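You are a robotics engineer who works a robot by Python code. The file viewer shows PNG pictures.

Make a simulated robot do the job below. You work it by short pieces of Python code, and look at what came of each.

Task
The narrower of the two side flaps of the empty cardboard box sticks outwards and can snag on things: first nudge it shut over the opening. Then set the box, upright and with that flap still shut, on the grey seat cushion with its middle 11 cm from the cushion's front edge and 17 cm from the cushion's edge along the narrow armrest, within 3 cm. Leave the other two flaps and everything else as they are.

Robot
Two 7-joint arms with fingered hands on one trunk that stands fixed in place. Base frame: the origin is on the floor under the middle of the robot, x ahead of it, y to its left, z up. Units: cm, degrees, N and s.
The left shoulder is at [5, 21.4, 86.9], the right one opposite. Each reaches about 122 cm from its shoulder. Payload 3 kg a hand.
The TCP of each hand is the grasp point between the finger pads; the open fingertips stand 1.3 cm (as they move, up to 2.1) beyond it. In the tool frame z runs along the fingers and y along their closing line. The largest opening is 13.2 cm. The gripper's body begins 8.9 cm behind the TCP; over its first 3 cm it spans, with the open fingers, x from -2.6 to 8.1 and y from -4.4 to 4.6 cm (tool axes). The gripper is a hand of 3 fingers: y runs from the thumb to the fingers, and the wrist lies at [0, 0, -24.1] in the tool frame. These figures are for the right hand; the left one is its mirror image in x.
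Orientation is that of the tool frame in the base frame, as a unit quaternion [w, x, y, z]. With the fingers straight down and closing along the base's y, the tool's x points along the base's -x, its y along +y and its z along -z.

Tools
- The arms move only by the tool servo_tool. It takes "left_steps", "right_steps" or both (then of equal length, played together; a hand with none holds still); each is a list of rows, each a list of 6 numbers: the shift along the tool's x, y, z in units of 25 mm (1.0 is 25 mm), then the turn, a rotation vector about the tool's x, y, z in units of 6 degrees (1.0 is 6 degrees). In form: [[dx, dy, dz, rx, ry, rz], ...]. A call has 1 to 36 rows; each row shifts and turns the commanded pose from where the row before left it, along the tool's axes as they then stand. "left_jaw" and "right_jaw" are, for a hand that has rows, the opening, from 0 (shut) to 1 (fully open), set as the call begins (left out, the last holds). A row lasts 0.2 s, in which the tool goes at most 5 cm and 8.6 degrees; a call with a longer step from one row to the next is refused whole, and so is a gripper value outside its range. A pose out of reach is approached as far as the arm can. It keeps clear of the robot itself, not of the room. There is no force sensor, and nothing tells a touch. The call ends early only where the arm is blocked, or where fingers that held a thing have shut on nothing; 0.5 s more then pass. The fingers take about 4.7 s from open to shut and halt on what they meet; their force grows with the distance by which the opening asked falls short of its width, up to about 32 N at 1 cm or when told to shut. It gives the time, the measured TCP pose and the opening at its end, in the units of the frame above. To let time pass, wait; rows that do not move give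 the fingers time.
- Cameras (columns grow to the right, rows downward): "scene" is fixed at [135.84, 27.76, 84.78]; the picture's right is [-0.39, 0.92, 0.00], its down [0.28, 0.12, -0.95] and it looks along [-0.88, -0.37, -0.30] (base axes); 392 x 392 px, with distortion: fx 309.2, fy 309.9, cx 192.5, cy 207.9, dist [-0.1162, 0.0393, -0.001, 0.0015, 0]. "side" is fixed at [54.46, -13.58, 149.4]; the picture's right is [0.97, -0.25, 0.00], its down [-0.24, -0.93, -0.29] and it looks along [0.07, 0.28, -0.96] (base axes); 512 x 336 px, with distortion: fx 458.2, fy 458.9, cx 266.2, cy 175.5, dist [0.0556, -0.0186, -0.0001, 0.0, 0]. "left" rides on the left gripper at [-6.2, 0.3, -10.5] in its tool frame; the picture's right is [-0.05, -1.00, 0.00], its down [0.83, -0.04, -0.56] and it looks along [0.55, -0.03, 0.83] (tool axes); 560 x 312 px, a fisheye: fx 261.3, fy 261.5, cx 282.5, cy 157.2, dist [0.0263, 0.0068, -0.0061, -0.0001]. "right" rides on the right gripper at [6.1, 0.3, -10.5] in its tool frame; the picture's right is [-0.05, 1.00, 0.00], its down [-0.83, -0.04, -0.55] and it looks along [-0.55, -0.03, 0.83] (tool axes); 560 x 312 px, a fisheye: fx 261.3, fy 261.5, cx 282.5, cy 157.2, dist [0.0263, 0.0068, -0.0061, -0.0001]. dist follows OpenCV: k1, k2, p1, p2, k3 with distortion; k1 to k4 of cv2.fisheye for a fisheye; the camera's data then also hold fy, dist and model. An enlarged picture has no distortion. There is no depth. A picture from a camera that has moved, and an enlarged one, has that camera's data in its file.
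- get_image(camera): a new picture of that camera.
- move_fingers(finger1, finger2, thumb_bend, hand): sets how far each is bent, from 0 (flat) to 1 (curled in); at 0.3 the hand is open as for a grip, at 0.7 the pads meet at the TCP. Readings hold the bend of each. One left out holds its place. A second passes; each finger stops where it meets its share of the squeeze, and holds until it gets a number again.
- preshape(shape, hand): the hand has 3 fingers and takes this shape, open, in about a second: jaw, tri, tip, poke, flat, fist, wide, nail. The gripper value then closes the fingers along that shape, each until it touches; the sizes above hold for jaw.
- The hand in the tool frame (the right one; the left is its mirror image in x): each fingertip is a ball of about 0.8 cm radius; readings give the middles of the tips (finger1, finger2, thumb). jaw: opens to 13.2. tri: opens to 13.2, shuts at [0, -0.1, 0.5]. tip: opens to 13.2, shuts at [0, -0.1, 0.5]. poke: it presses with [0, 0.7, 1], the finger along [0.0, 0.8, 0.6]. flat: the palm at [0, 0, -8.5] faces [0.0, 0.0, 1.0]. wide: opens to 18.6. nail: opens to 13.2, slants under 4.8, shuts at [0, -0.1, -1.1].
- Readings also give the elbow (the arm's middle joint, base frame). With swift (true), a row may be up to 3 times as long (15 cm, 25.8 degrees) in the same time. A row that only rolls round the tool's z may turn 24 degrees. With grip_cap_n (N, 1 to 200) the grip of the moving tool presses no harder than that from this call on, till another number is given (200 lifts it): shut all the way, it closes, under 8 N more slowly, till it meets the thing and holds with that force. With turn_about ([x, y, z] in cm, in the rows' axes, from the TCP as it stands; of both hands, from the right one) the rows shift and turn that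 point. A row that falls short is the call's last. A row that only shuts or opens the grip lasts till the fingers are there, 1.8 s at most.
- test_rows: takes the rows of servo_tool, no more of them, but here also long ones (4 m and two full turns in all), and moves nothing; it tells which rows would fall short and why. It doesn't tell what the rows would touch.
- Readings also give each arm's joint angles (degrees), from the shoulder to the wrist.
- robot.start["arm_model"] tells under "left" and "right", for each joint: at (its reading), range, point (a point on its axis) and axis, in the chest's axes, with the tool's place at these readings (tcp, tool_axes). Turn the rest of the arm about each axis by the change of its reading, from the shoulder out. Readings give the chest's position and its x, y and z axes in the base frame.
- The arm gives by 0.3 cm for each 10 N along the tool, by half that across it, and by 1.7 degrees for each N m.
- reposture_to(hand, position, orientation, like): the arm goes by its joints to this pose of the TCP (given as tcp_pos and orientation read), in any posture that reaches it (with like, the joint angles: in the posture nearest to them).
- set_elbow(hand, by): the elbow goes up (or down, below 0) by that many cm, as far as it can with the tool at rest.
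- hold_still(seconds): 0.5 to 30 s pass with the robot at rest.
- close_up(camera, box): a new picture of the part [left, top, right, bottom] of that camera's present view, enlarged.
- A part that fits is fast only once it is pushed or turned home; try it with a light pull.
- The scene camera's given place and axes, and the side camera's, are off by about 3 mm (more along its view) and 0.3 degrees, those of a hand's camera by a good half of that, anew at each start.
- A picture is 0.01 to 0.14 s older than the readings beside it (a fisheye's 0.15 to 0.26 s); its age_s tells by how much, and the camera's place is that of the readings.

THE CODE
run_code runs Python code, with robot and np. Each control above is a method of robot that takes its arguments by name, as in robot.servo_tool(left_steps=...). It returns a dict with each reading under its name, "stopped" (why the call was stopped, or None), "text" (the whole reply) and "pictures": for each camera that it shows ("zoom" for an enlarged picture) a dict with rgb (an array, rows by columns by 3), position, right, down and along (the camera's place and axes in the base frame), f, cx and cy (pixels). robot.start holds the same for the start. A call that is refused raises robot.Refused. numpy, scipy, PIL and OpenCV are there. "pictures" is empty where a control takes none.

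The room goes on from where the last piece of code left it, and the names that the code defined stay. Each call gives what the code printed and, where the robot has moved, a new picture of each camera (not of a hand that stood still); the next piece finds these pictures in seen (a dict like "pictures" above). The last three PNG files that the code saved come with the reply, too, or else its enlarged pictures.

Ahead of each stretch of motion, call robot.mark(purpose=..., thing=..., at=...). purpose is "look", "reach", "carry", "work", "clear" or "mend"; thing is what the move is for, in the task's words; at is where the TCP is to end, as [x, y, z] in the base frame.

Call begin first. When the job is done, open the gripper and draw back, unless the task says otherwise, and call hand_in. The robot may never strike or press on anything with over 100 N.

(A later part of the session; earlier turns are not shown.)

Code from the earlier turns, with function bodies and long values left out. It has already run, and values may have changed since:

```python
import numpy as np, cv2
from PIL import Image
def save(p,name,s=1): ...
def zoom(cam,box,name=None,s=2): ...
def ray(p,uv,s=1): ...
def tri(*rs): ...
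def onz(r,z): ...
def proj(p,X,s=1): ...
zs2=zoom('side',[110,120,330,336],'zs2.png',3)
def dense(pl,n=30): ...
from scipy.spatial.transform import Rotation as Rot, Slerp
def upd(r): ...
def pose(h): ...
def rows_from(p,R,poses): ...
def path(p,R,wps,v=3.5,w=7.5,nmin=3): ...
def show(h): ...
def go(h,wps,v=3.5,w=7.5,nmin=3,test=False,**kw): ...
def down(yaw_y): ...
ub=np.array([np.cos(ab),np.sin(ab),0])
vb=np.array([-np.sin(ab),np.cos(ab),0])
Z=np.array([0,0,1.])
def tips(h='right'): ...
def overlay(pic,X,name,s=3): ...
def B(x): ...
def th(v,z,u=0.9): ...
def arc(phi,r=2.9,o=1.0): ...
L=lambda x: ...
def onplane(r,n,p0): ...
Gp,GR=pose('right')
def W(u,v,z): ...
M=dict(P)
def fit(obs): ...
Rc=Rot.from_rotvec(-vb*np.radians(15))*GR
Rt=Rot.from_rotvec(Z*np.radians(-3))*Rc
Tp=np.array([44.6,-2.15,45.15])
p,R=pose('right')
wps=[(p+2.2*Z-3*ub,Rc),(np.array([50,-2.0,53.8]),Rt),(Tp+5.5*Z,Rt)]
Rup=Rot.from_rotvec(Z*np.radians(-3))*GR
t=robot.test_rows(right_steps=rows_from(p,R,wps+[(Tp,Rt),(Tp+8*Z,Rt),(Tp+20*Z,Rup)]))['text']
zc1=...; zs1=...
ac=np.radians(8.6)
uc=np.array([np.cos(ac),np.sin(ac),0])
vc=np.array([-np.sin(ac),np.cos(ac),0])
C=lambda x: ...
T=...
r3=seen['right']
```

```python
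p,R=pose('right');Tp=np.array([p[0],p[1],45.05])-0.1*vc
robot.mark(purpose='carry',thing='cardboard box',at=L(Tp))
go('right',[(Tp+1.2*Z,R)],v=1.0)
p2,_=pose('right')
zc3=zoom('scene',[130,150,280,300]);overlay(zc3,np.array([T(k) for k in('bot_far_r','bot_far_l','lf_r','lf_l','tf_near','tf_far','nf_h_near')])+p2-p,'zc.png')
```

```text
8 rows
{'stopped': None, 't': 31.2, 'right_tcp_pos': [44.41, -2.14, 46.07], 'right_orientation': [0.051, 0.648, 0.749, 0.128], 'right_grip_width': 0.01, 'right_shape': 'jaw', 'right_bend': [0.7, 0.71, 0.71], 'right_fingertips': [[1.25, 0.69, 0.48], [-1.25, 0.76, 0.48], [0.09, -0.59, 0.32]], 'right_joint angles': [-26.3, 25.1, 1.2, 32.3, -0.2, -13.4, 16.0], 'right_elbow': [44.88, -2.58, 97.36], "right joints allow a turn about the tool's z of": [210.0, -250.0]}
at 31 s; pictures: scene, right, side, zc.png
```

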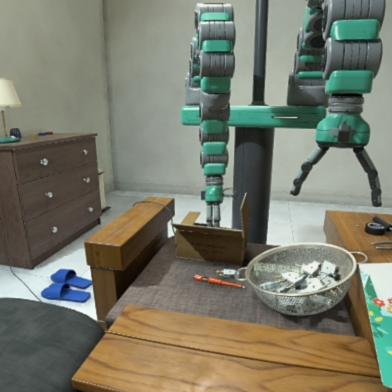

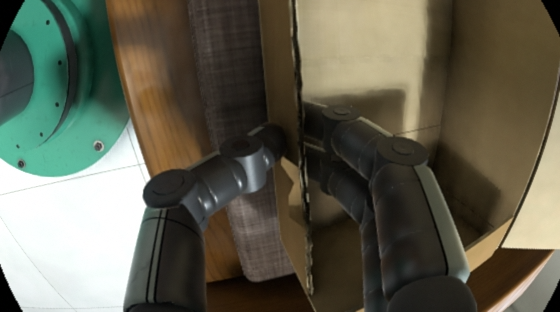

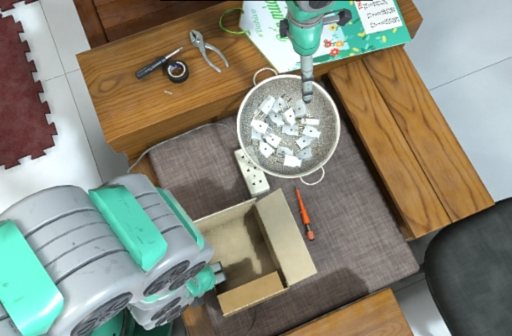

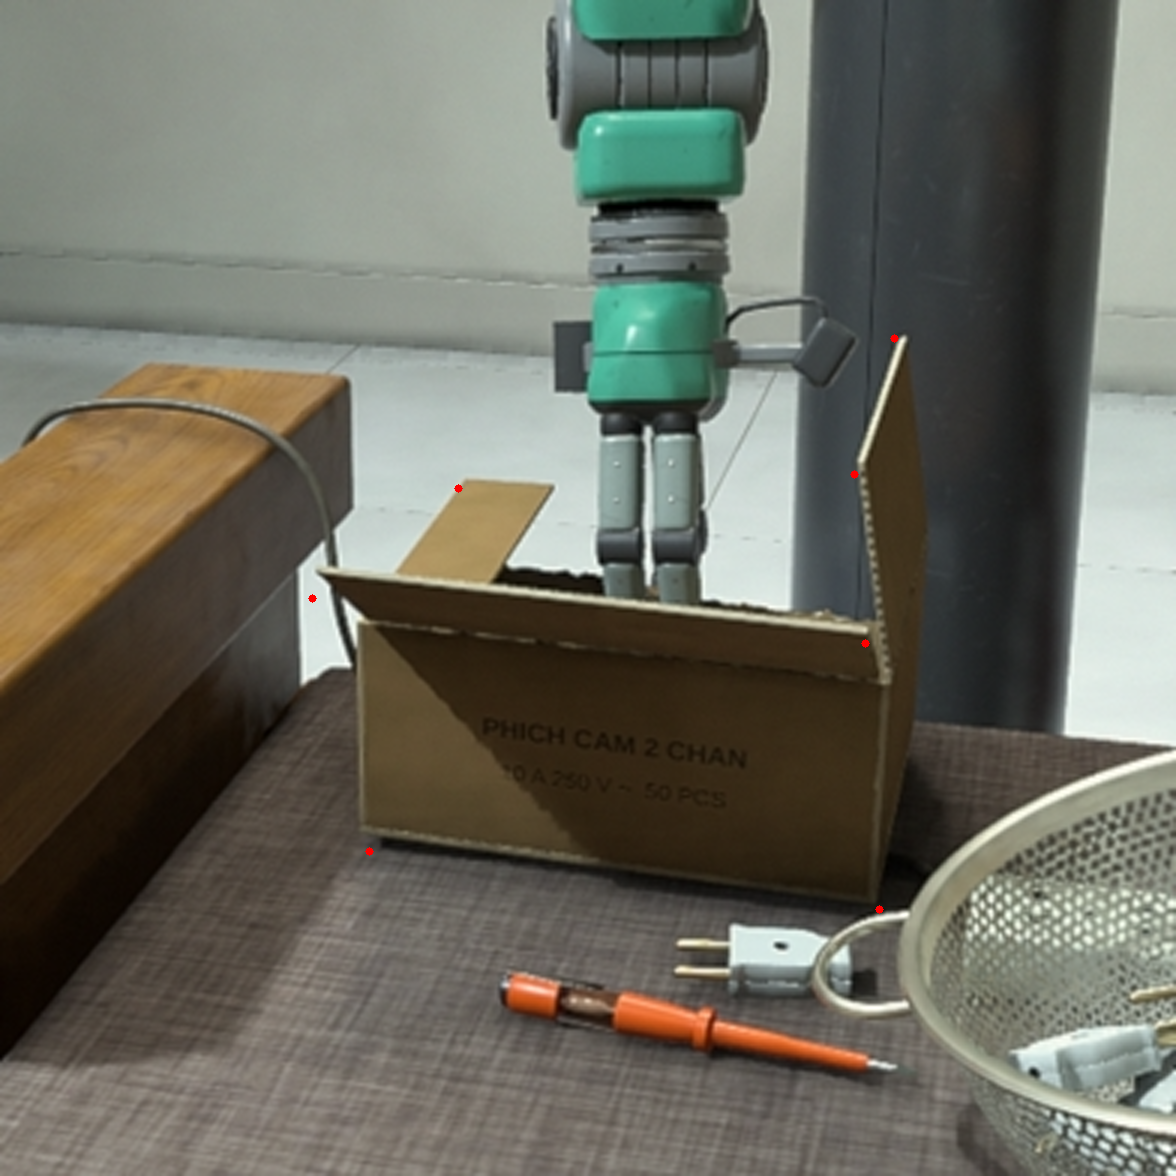

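```python
a=zc1['rgb'].astype(float).mean(2);b=zc3['rgb'].astype(float).mean(2)
im=np.stack([a,b,b],2).astype(np.uint8)[100:320,0:220]
Image.fromarray(im).resize((1100,1100),Image.LANCZOS).save('d.png')
zs3=zoom('side',[180,160,400,336],'zs.png',3)
zl3=zoom('left',[400,110,560,260],'zl.png',2)
```

```text
at 31 s; pictures: d.png, zs.png, zl.png
```

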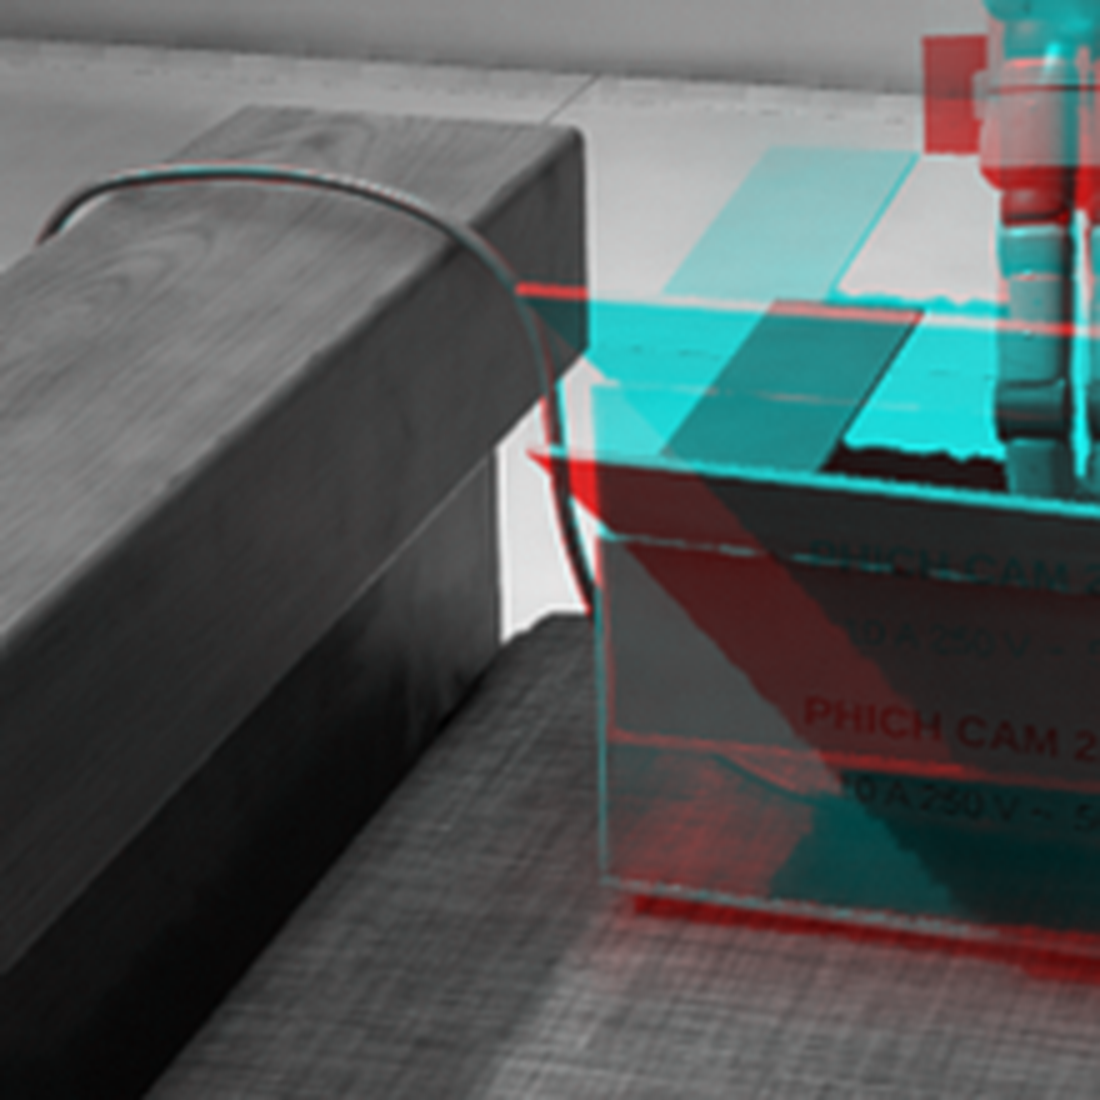

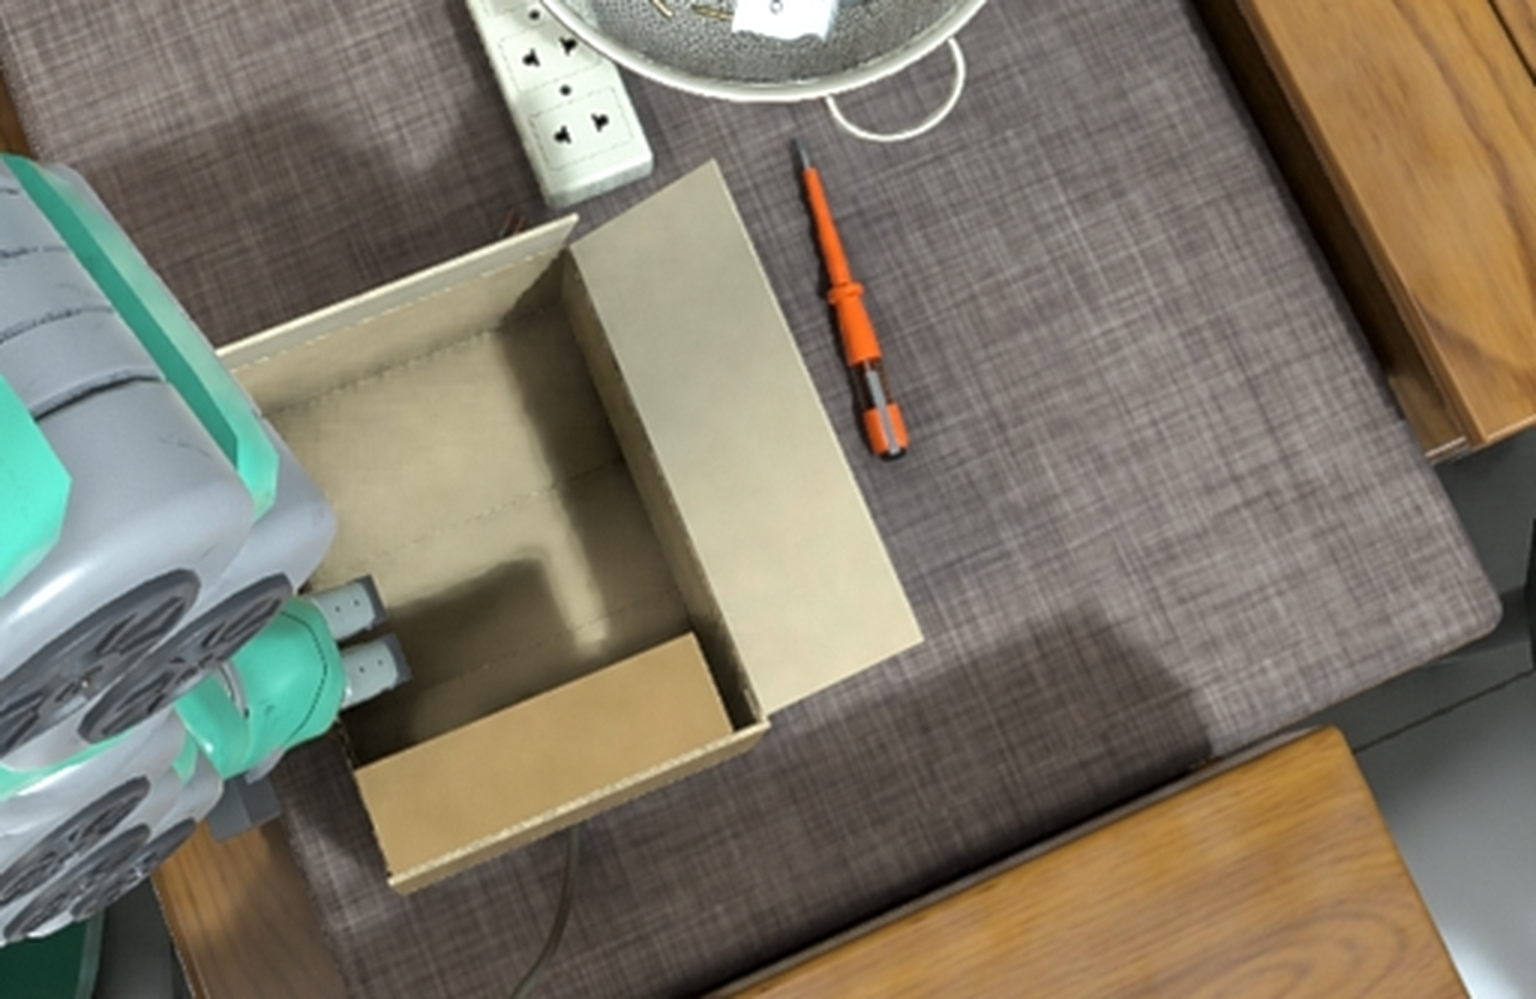

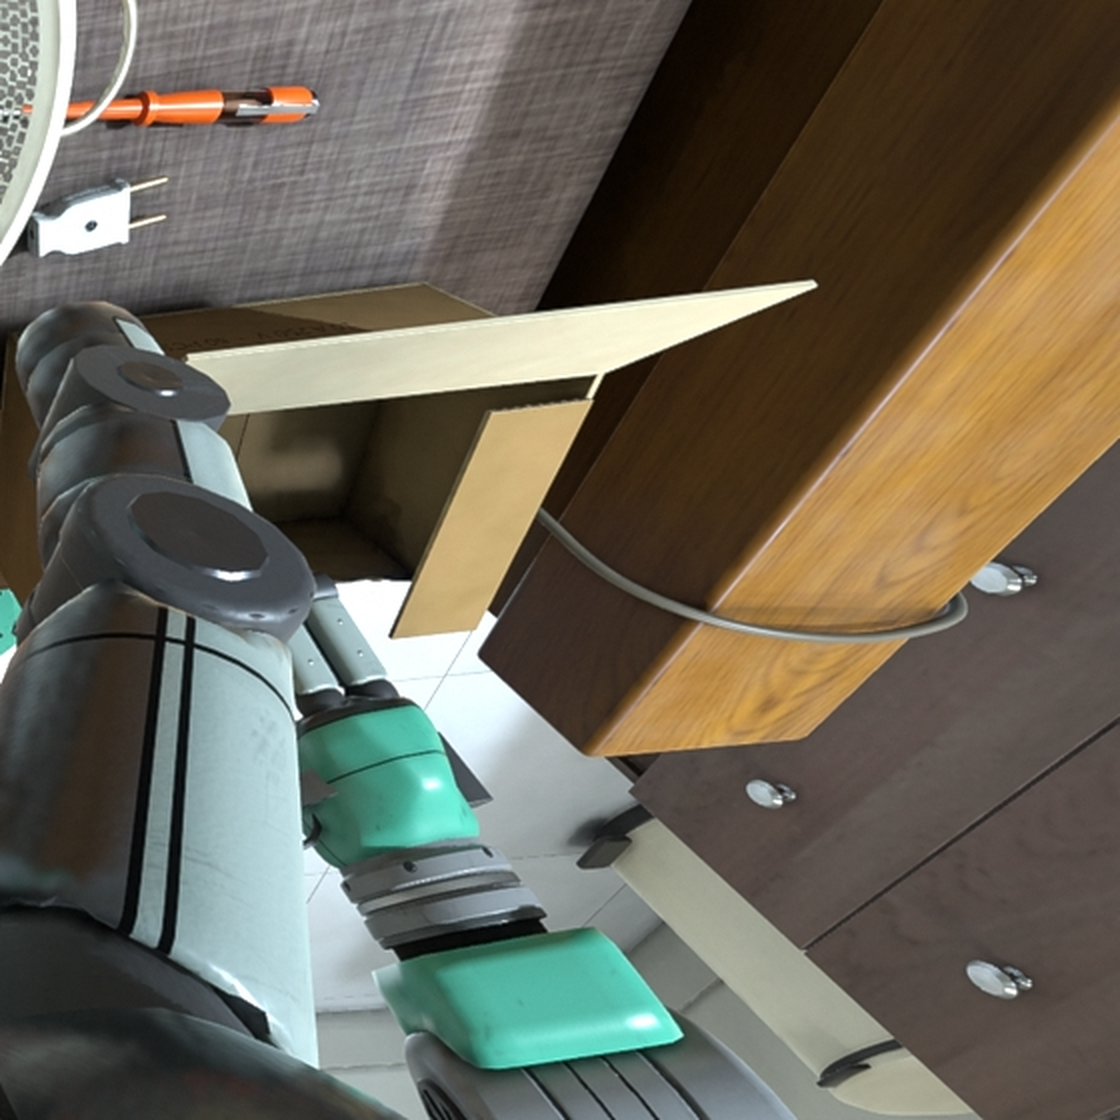

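```python
T=fit([(zc3,3,'nf_h_near',(465,479)),(zc3,3,'tf_near',(903,336)),(zc3,3,'tf_far',(861,466)),(zc3,3,'lf_r',(317,569)),(zc3,3,'lf_l',(868,627)),(zc3,3,'rim_far_r',(359,622)),
(zs3,3,'lf_r',(922,638)),(zs3,3,'lf_l',(713,158)),(zs3,3,'tf_far',(577,216)),(zs3,3,'rim_far_r',(768,721)),(zs3,3,'nf_h_near',(391,876))])
M['com']=W(2.4,10.4,-4.5)
for k in('mid','com','bot_far_r','bot_far_l','bot_near_r','bot_near_l'):print(k,T(k),C(T(k)),proj(zc3,T(k),3))
cord=np.array([[54.69,11.67,42.62],[52.87,7.93,42.41],[52.77,2.24,42.28],[53.28,-2.99,42.45],[53.33,-5.5,42.36],[53.23,-7.94,42.6],[52.97,-9.84,43.35],[52.54,-11.65,44.27]])
print(np.array([C(x) for x in cord]))
```

```text
res [ 0.5 -0.6  2.6  1.9  0.6 -3.3 -0.7  1.2  0.2  1.1  2.7  0.5  1.9  3.5
 -1.4 -1.1  0.2 -2.6 -0.1  1.4  2.   3.1] rot uvz [-0.88  3.22 -2.53]
mid [51.57 -0.57 43.02] [50.9  -8.27 43.02] [[651.94 777.84]]
com [53.43  0.29 47.61] [52.87 -7.71 47.61] [[659.39 693.75]]
bot_far_r [60.13 -9.37 42.78] [ 58.05 -18.26  42.78] [[365.88 832.92]]
bot_far_l [57.45 10.19 42.45] [58.33  1.49 42.45] [[874.87 903.52]]
bot_near_r [ 45.69 -11.34  43.59] [ 43.48 -18.04  43.59] [[466.56 673.42]]
bot_near_l [43.01  8.23 43.27] [43.76  1.7  43.27] [[914.08 727.31]]
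[[ 55.82   3.36  42.62]
 [ 53.46  -0.07  42.41]
 [ 52.51  -5.68  42.28]
 [ 52.23 -10.92  42.45]
 [ 51.91 -13.41  42.36]
 [ 51.44 -15.81  42.6 ]
 [ 50.9  -17.65  43.35]
 [ 50.21 -19.38  44.27]]
at 31 s; pictures: none, as the robot has not moved
```

```python
p,R=pose('right');Tp=np.array([p[0],p[1],45.2])-1.6*uc+0.15*vc
robot.mark(purpose='carry',thing='cardboard box',at=L(Tp))
go('right',[(p+0.9*Z-0.4*uc,R),(Tp+1.7*Z+0.15*uc,R),(Tp,R)],v=0.7)
zc4=zoom('scene',[130,150,280,300],'zc.png',3)
zs4=zoom('side',[180,160,400,336],'zs.png',3)
save(robot.get_image(camera='right')['pictures']['right'],'r.png',2.5)
```

```text
9 rows
{'stopped': None, 't': 33.5, 'right_tcp_pos': [42.74, -2.31, 45.41], 'right_orientation': [0.053, 0.648, 0.749, 0.129], 'right_grip_width': 0.0, 'right_shape': 'jaw', 'right_bend': [0.71, 0.71, 0.71], 'right_fingertips': [[1.25, 0.69, 0.48], [-1.15, 0.58, 0.58], [0.0, -0.62, 0.33]], 'right_joint angles': [-27.5, 25.6, 1.4, 32.7, 0.1, -14.5, 16.2], 'right_elbow': [44.3, -1.96, 96.0], "right joints allow a turn about the tool's z of": [210.0, -250.0]}
at 33 s; pictures: scene, right, side, zc.png, zs.png, r.png
```

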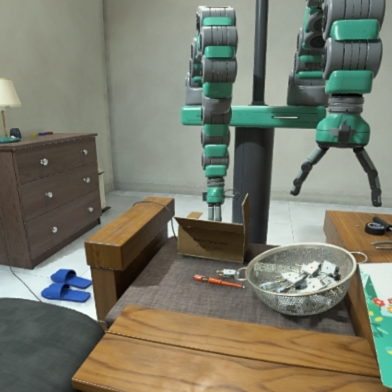

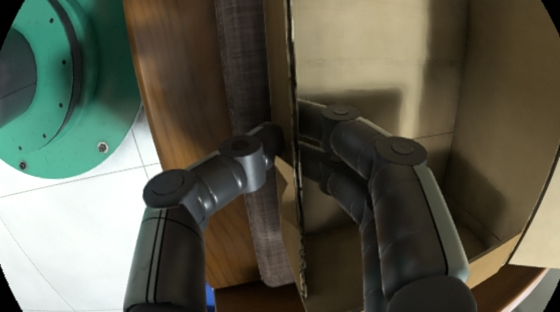

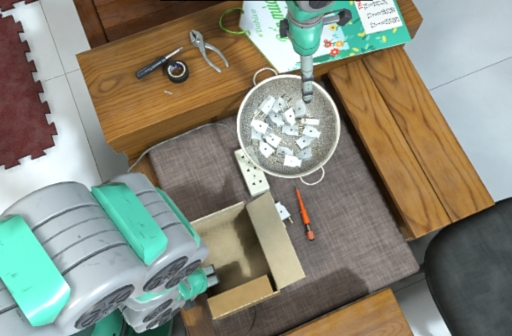

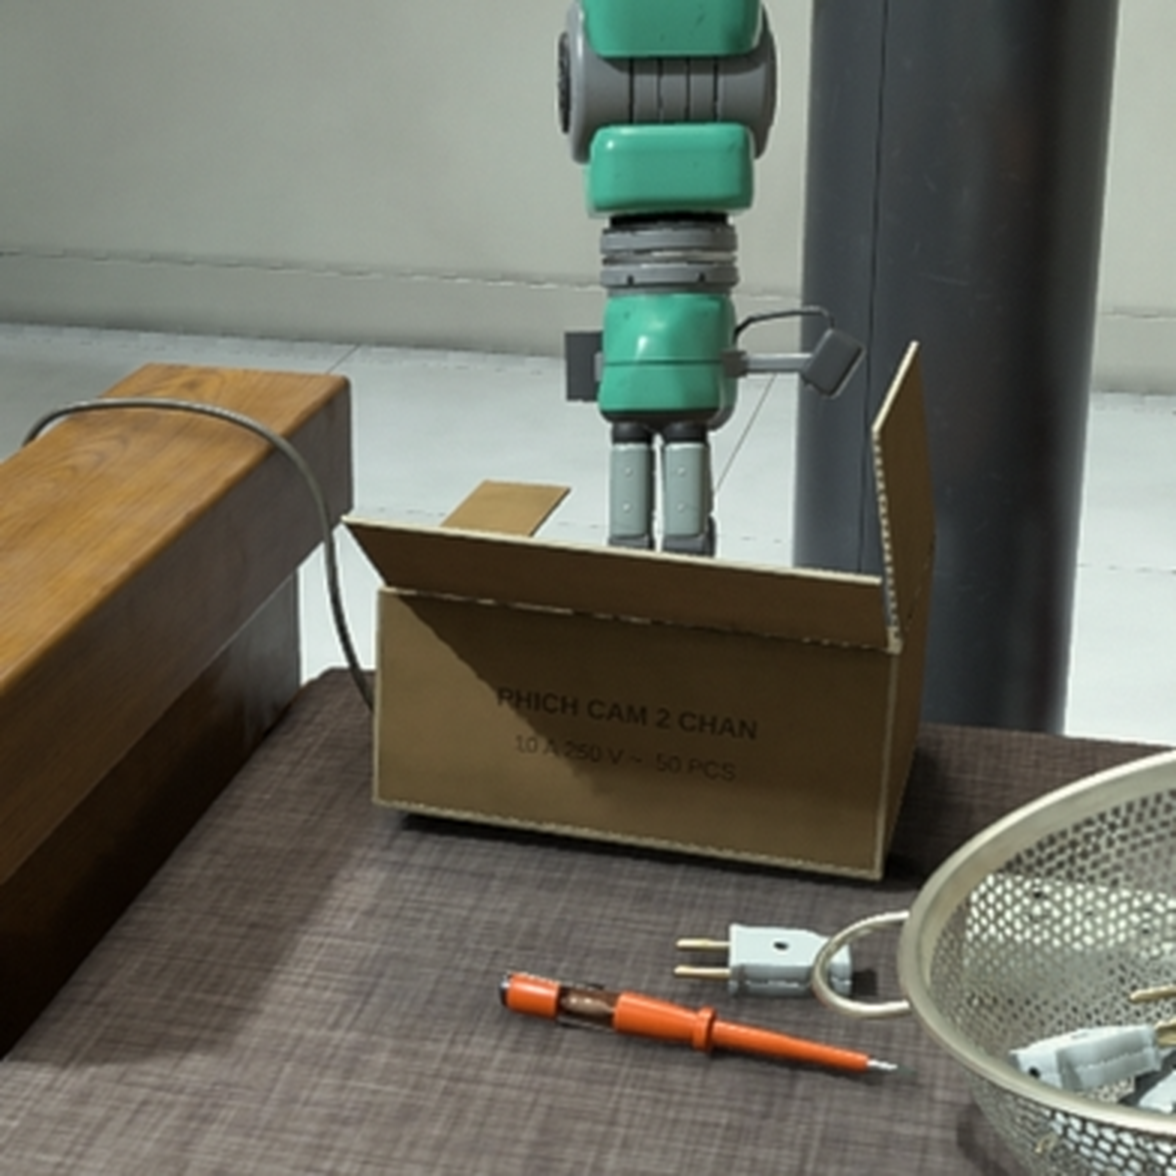

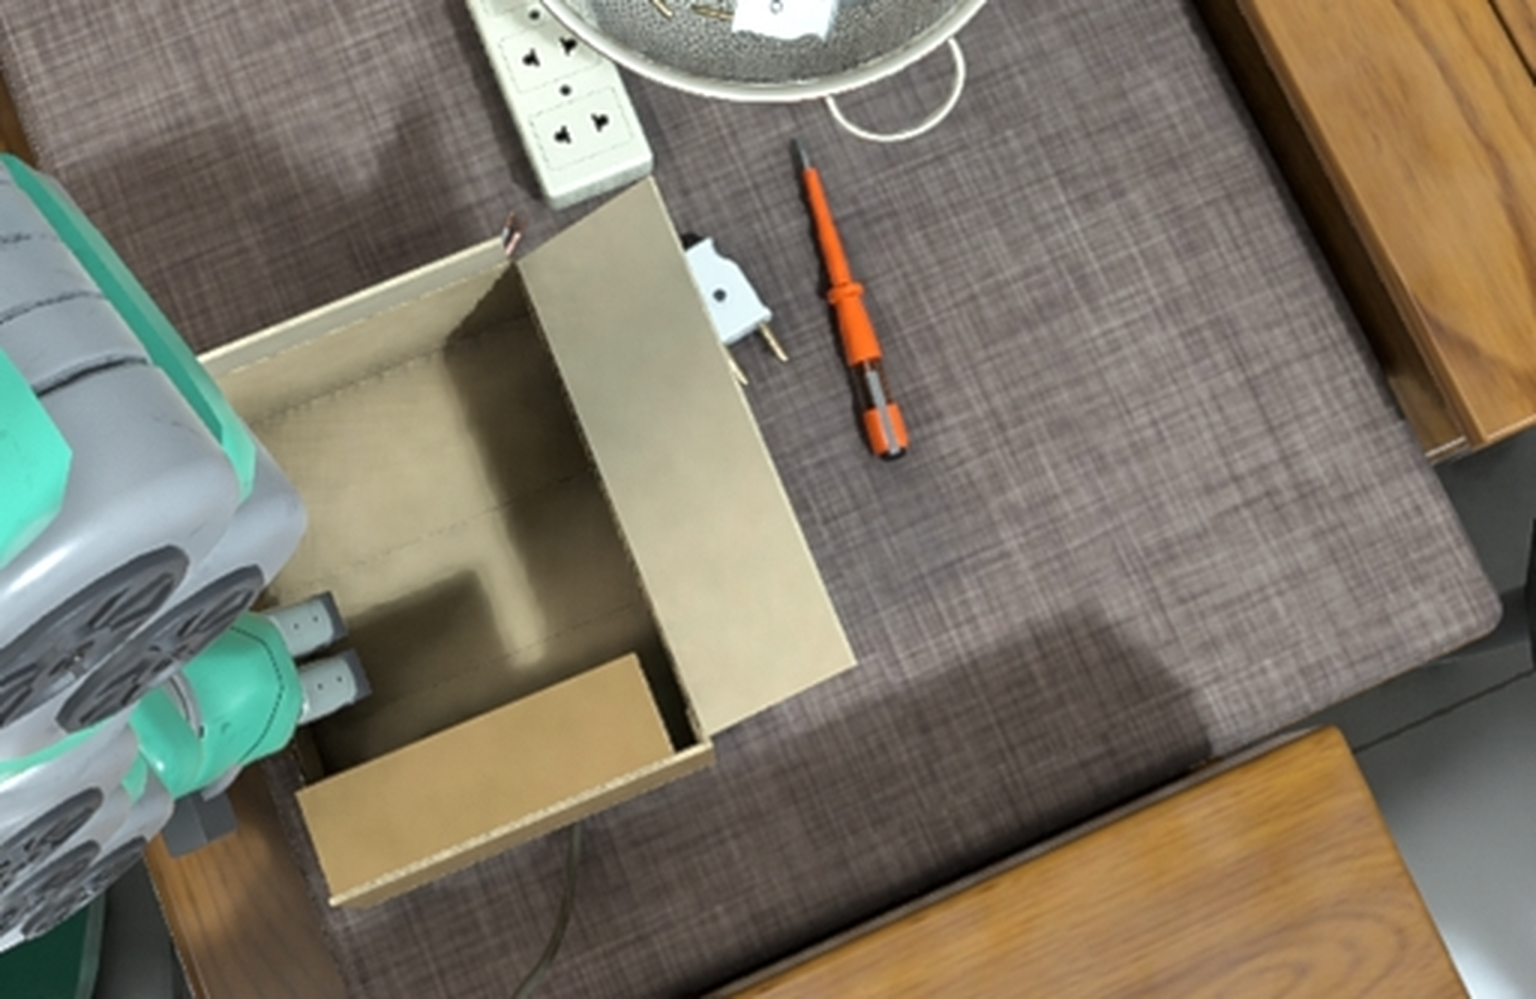

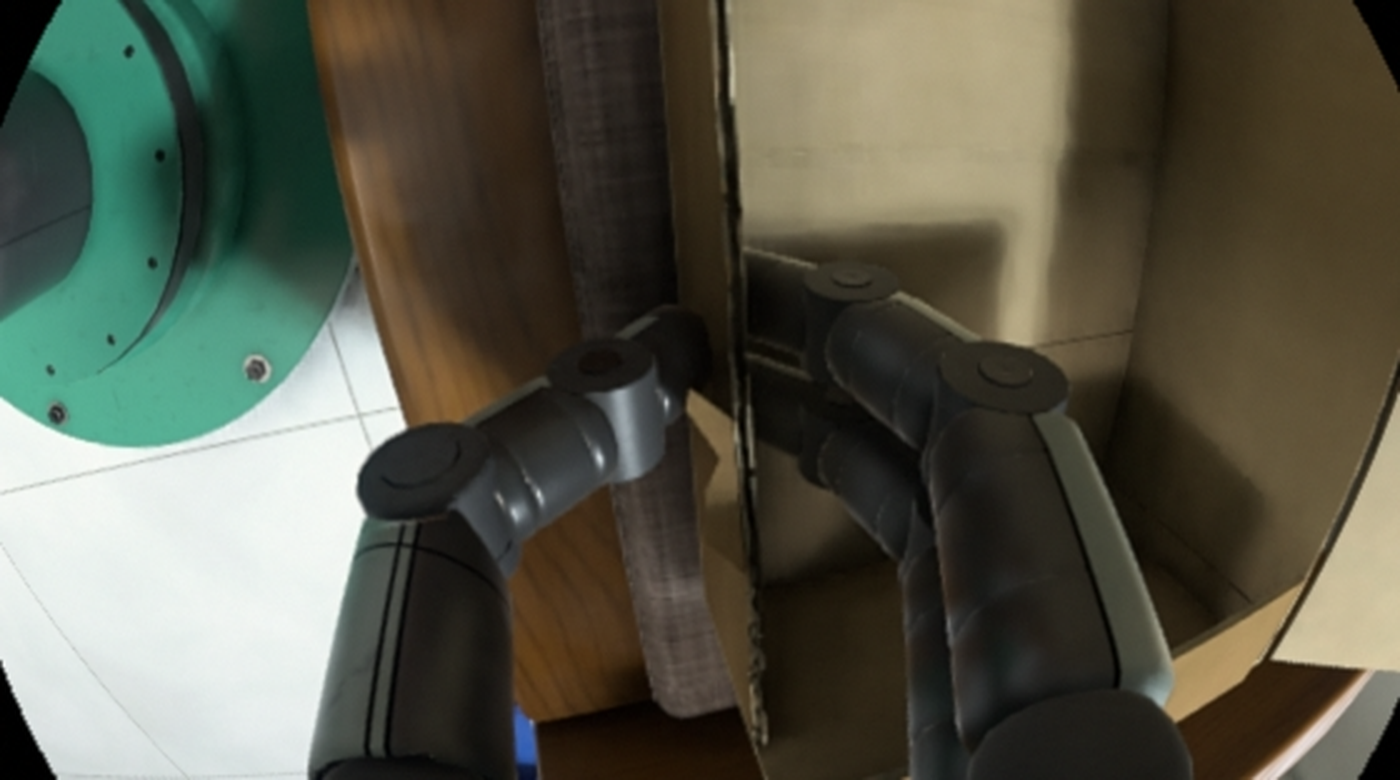

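```python
T=fit([(zc4,3,'nf_h_near',(485,481)),(zc4,3,'tf_near',(915,341)),(zc4,3,'tf_far',(875,432)),(zc4,3,'lf_r',(341,518)),(zc4,3,'lf_l',(882,580)),(zc4,3,'rim_far_r',(380,590)),
(zs4,3,'lf_r',(856,664)),(zs4,3,'lf_l',(650,175)),(zs4,3,'tf_far',(502,237)),(zs4,3,'rim_far_r',(711,745)),(zs4,3,'nf_h_near',(333,899))])
M['ctr']=W(0.7,9.88,-4.6)
for k in('mid','ctr','com','bot_far_r','bot_far_l','bot_near_r','bot_near_l'):print(k,T(k),C(T(k))-[39.95,-26.05,0],proj(zc4,T(k),3))
```

```text
res [-1.8 -1.6  1.9  2.   0.1 -0.8  0.8  1.8 -2.  -0.8  1.3 -0.1  1.   1.9
 -0.6 -1.4 -0.2 -0.3 -0.1 -1.3  0.2  0.9] rot uvz [-1.46 -1.73 -2.94]
mid [50.2  -0.71 42.8 ] [ 9.58 17.84 42.8 ] [[659.47 768.95]]
ctr [50.04 -0.62 47.4 ] [ 9.44 17.96 47.4 ] [[665.3  664.78]]
com [51.66  0.12 47.54] [11.14 18.44 47.54] [[669.77 678.6 ]]
bot_far_r [58.69 -9.57 43.27] [16.65  7.81 43.27] [[376.99 805.57]]
bot_far_l [56.17 10.01 42.79] [17.09 27.55 42.79] [[879.03 879.54]]
bot_near_r [ 44.22 -11.44  42.82] [ 2.06  8.12 42.82] [[477.3  677.27]]
bot_near_l [41.7   8.14 42.34] [ 2.5  27.86 42.34] [[917.9  735.39]]
at 33 s; pictures: none, as the robot has not moved
```

```python
p,R=pose('right');q=p-0.4*Z+0.1*uc
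robot.mark(purpose='carry',thing='cardboard box',at=L(q))
upd(robot.servo_tool(right_steps=rows_from(p,R,[((p+q)/2,R),(q,R)])))
robot.mark(purpose='clear',thing='cardboard box',at=L(q))
upd(robot.servo_tool(right_steps=[[0]*6],right_jaw=0.28));show('right')
zc5=zoom('scene',[130,150,280,300],'zc.png',3)
zs5=zoom('side',[180,160,400,336],'zs.png',3)
save(robot.get_image(camera='right')['pictures']['right'],'r.png',2.5)
```

```text
{'stopped': None, 't': 35.8, 'right_tcp_pos': [42.86, -2.38, 44.88], 'right_orientation': [0.052, 0.648, 0.749, 0.129], 'right_grip_width': 3.61, 'right_shape': 'jaw', 'right_bend': [0.59, 0.59, 0.59], 'right_fingertips': [[1.22, 2.63, 0.46], [-1.19, 2.58, 0.68], [-0.08, -2.71, 0.43]], 'right_joint angles': [-27.2, 25.8, 1.5, 32.5, -0.1, -14.5, 16.2], 'right_elbow': [44.32, -2.07, 95.7], "right joints allow a turn about the tool's z of": [210.0, -250.0]}
at 36 s; pictures: scene, right, side, zc.png, zs.png, r.png
```

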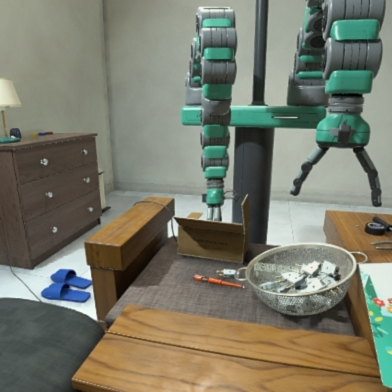

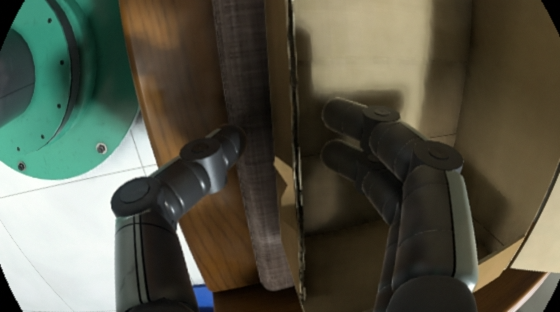

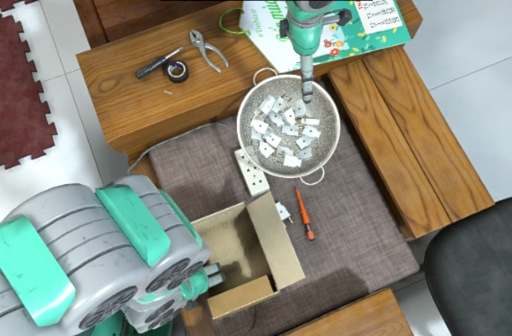

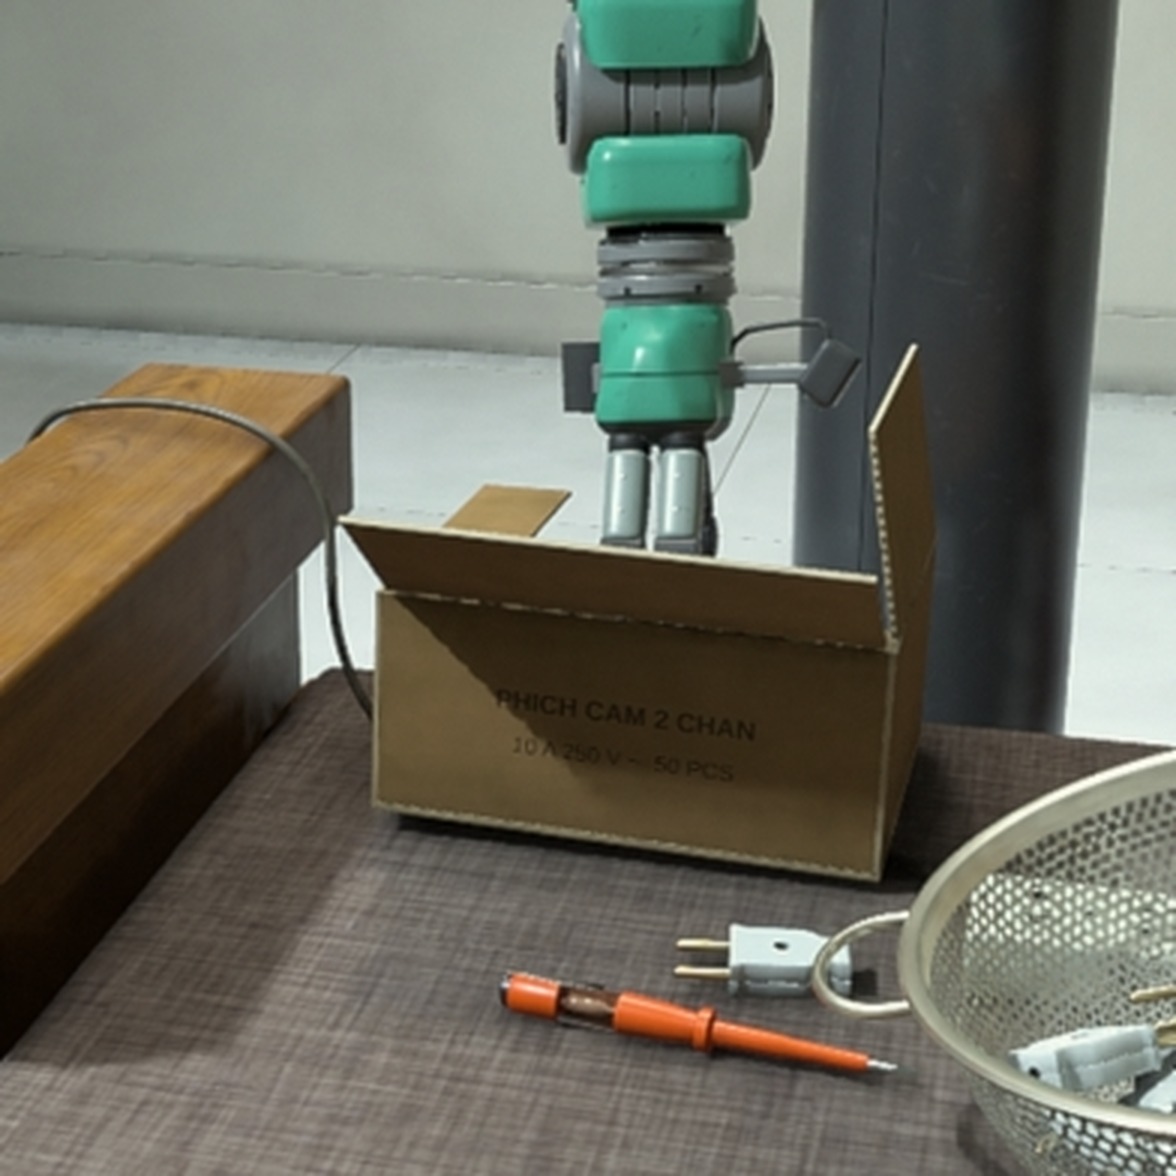

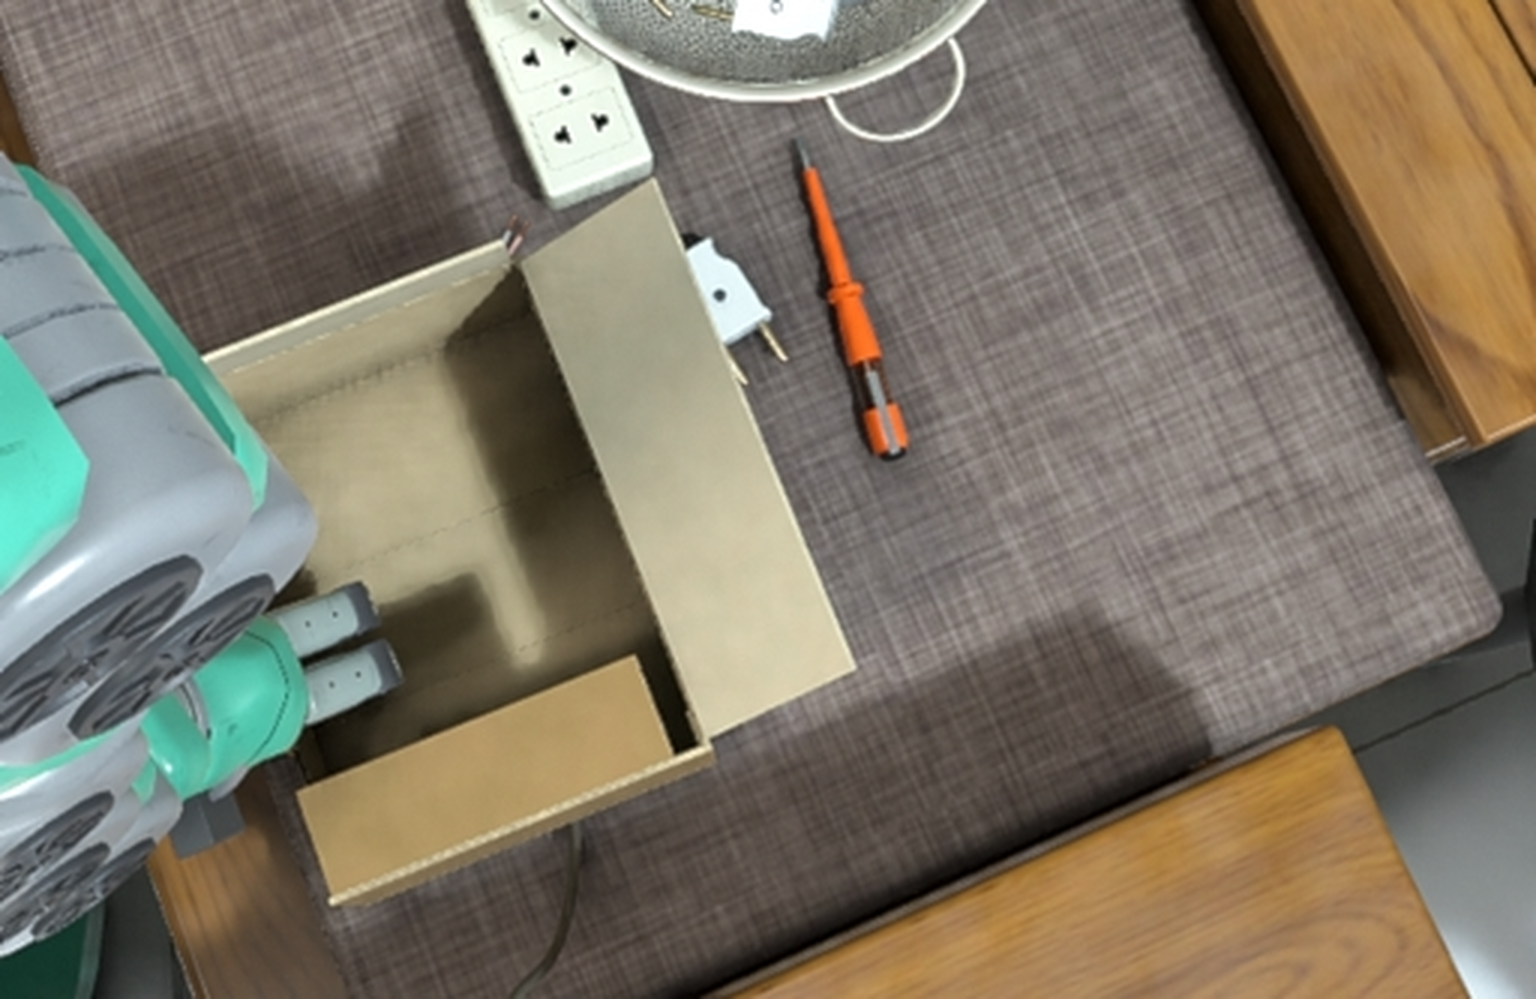

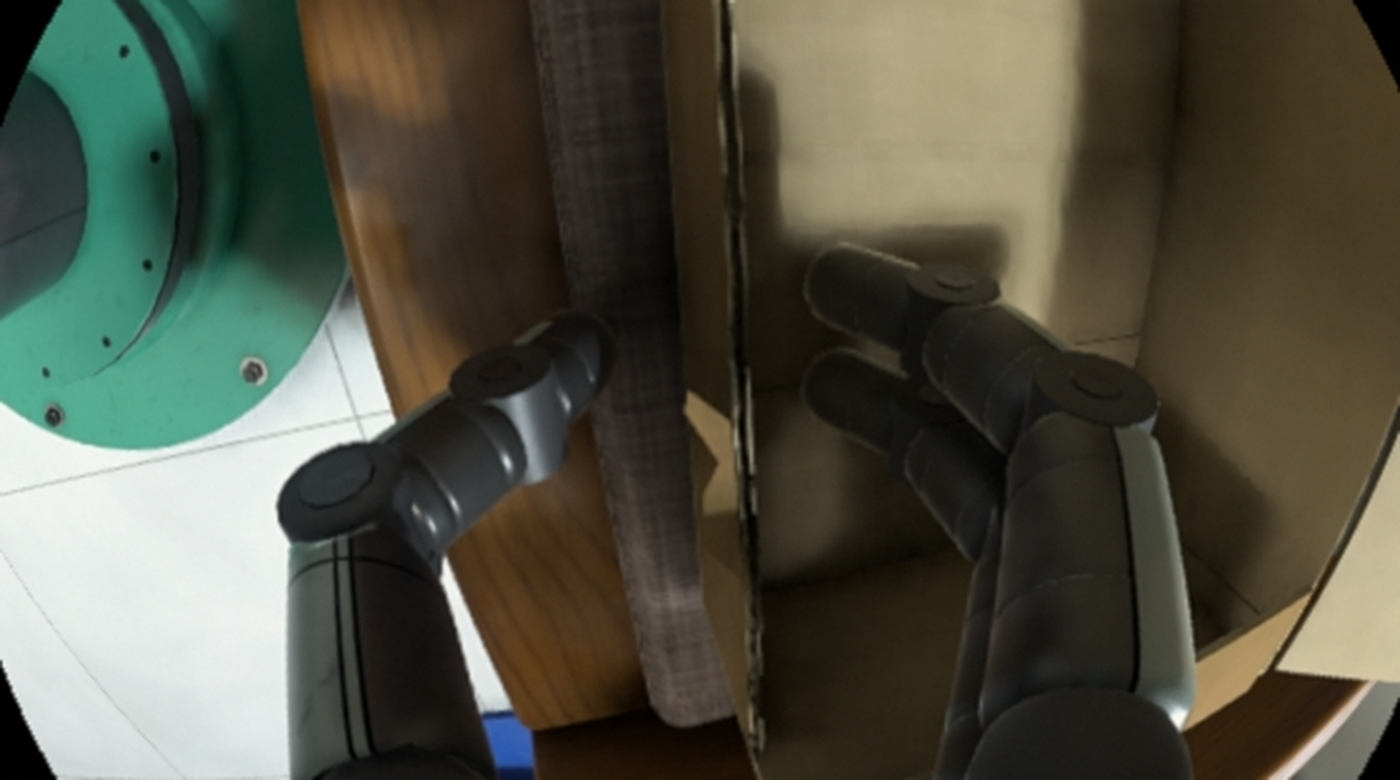

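```python
p,R=pose('right');E=np.array([49,-27,72.]);RE=down(7.3)
wps=[(p+6*Z,R),(p+16*Z+1*uc-0.5*vc,Rot.from_rotvec(vc*np.radians(9))*R),(np.array([46,-9,68.]),Rup),(E,RE)]
t=robot.test_rows(right_steps=rows_from(p,R,path(p,R,wps,3,6)))['text'];print(t)
if t.startswith('every row'):
    robot.mark(purpose='clear',thing='cardboard box',at=L(E))
    go('right',wps,v=3,w=6,right_jaw=1.0)
    zc6=zoom('scene',[160,180,270,290],'zc.png',3)
    zs6=zoom('side',[180,160,400,336],'zs.png',3)
    zr6=robot.get_image(camera='right')['pictures']['right']
```

```text
every row is in reach
right fingertips at the last pose, as now bent (base frame): [[51.4, -25.3, 71.7], [51.7, -27.6, 71.6], [46.3, -27.1, 71.8]]
18 rows
{'stopped': None, 't': 39.8, 'right_tcp_pos': [48.89, -26.78, 72.19], 'right_orientation': [-0.001, 0.661, 0.751, -0.001], 'right_grip_width': 13.04, 'right_shape': 'jaw', 'right_bend': [0.3, 0.3, 0.31], 'right_fingertips': [[1.19, 7.39, 0.52], [-1.13, 7.53, 0.49], [0.09, -7.52, 0.4]], 'right_joint angles': [6.2, 11.9, 2.9, 31.9, -16.1, 5.7, -1.4], 'right_elbow': [42.36, -27.76, 124.77], "right joints allow a turn about the tool's z of": [230.0, -210.0]}
at 40 s; pictures: scene, right, side, zc.png, zs.png
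```

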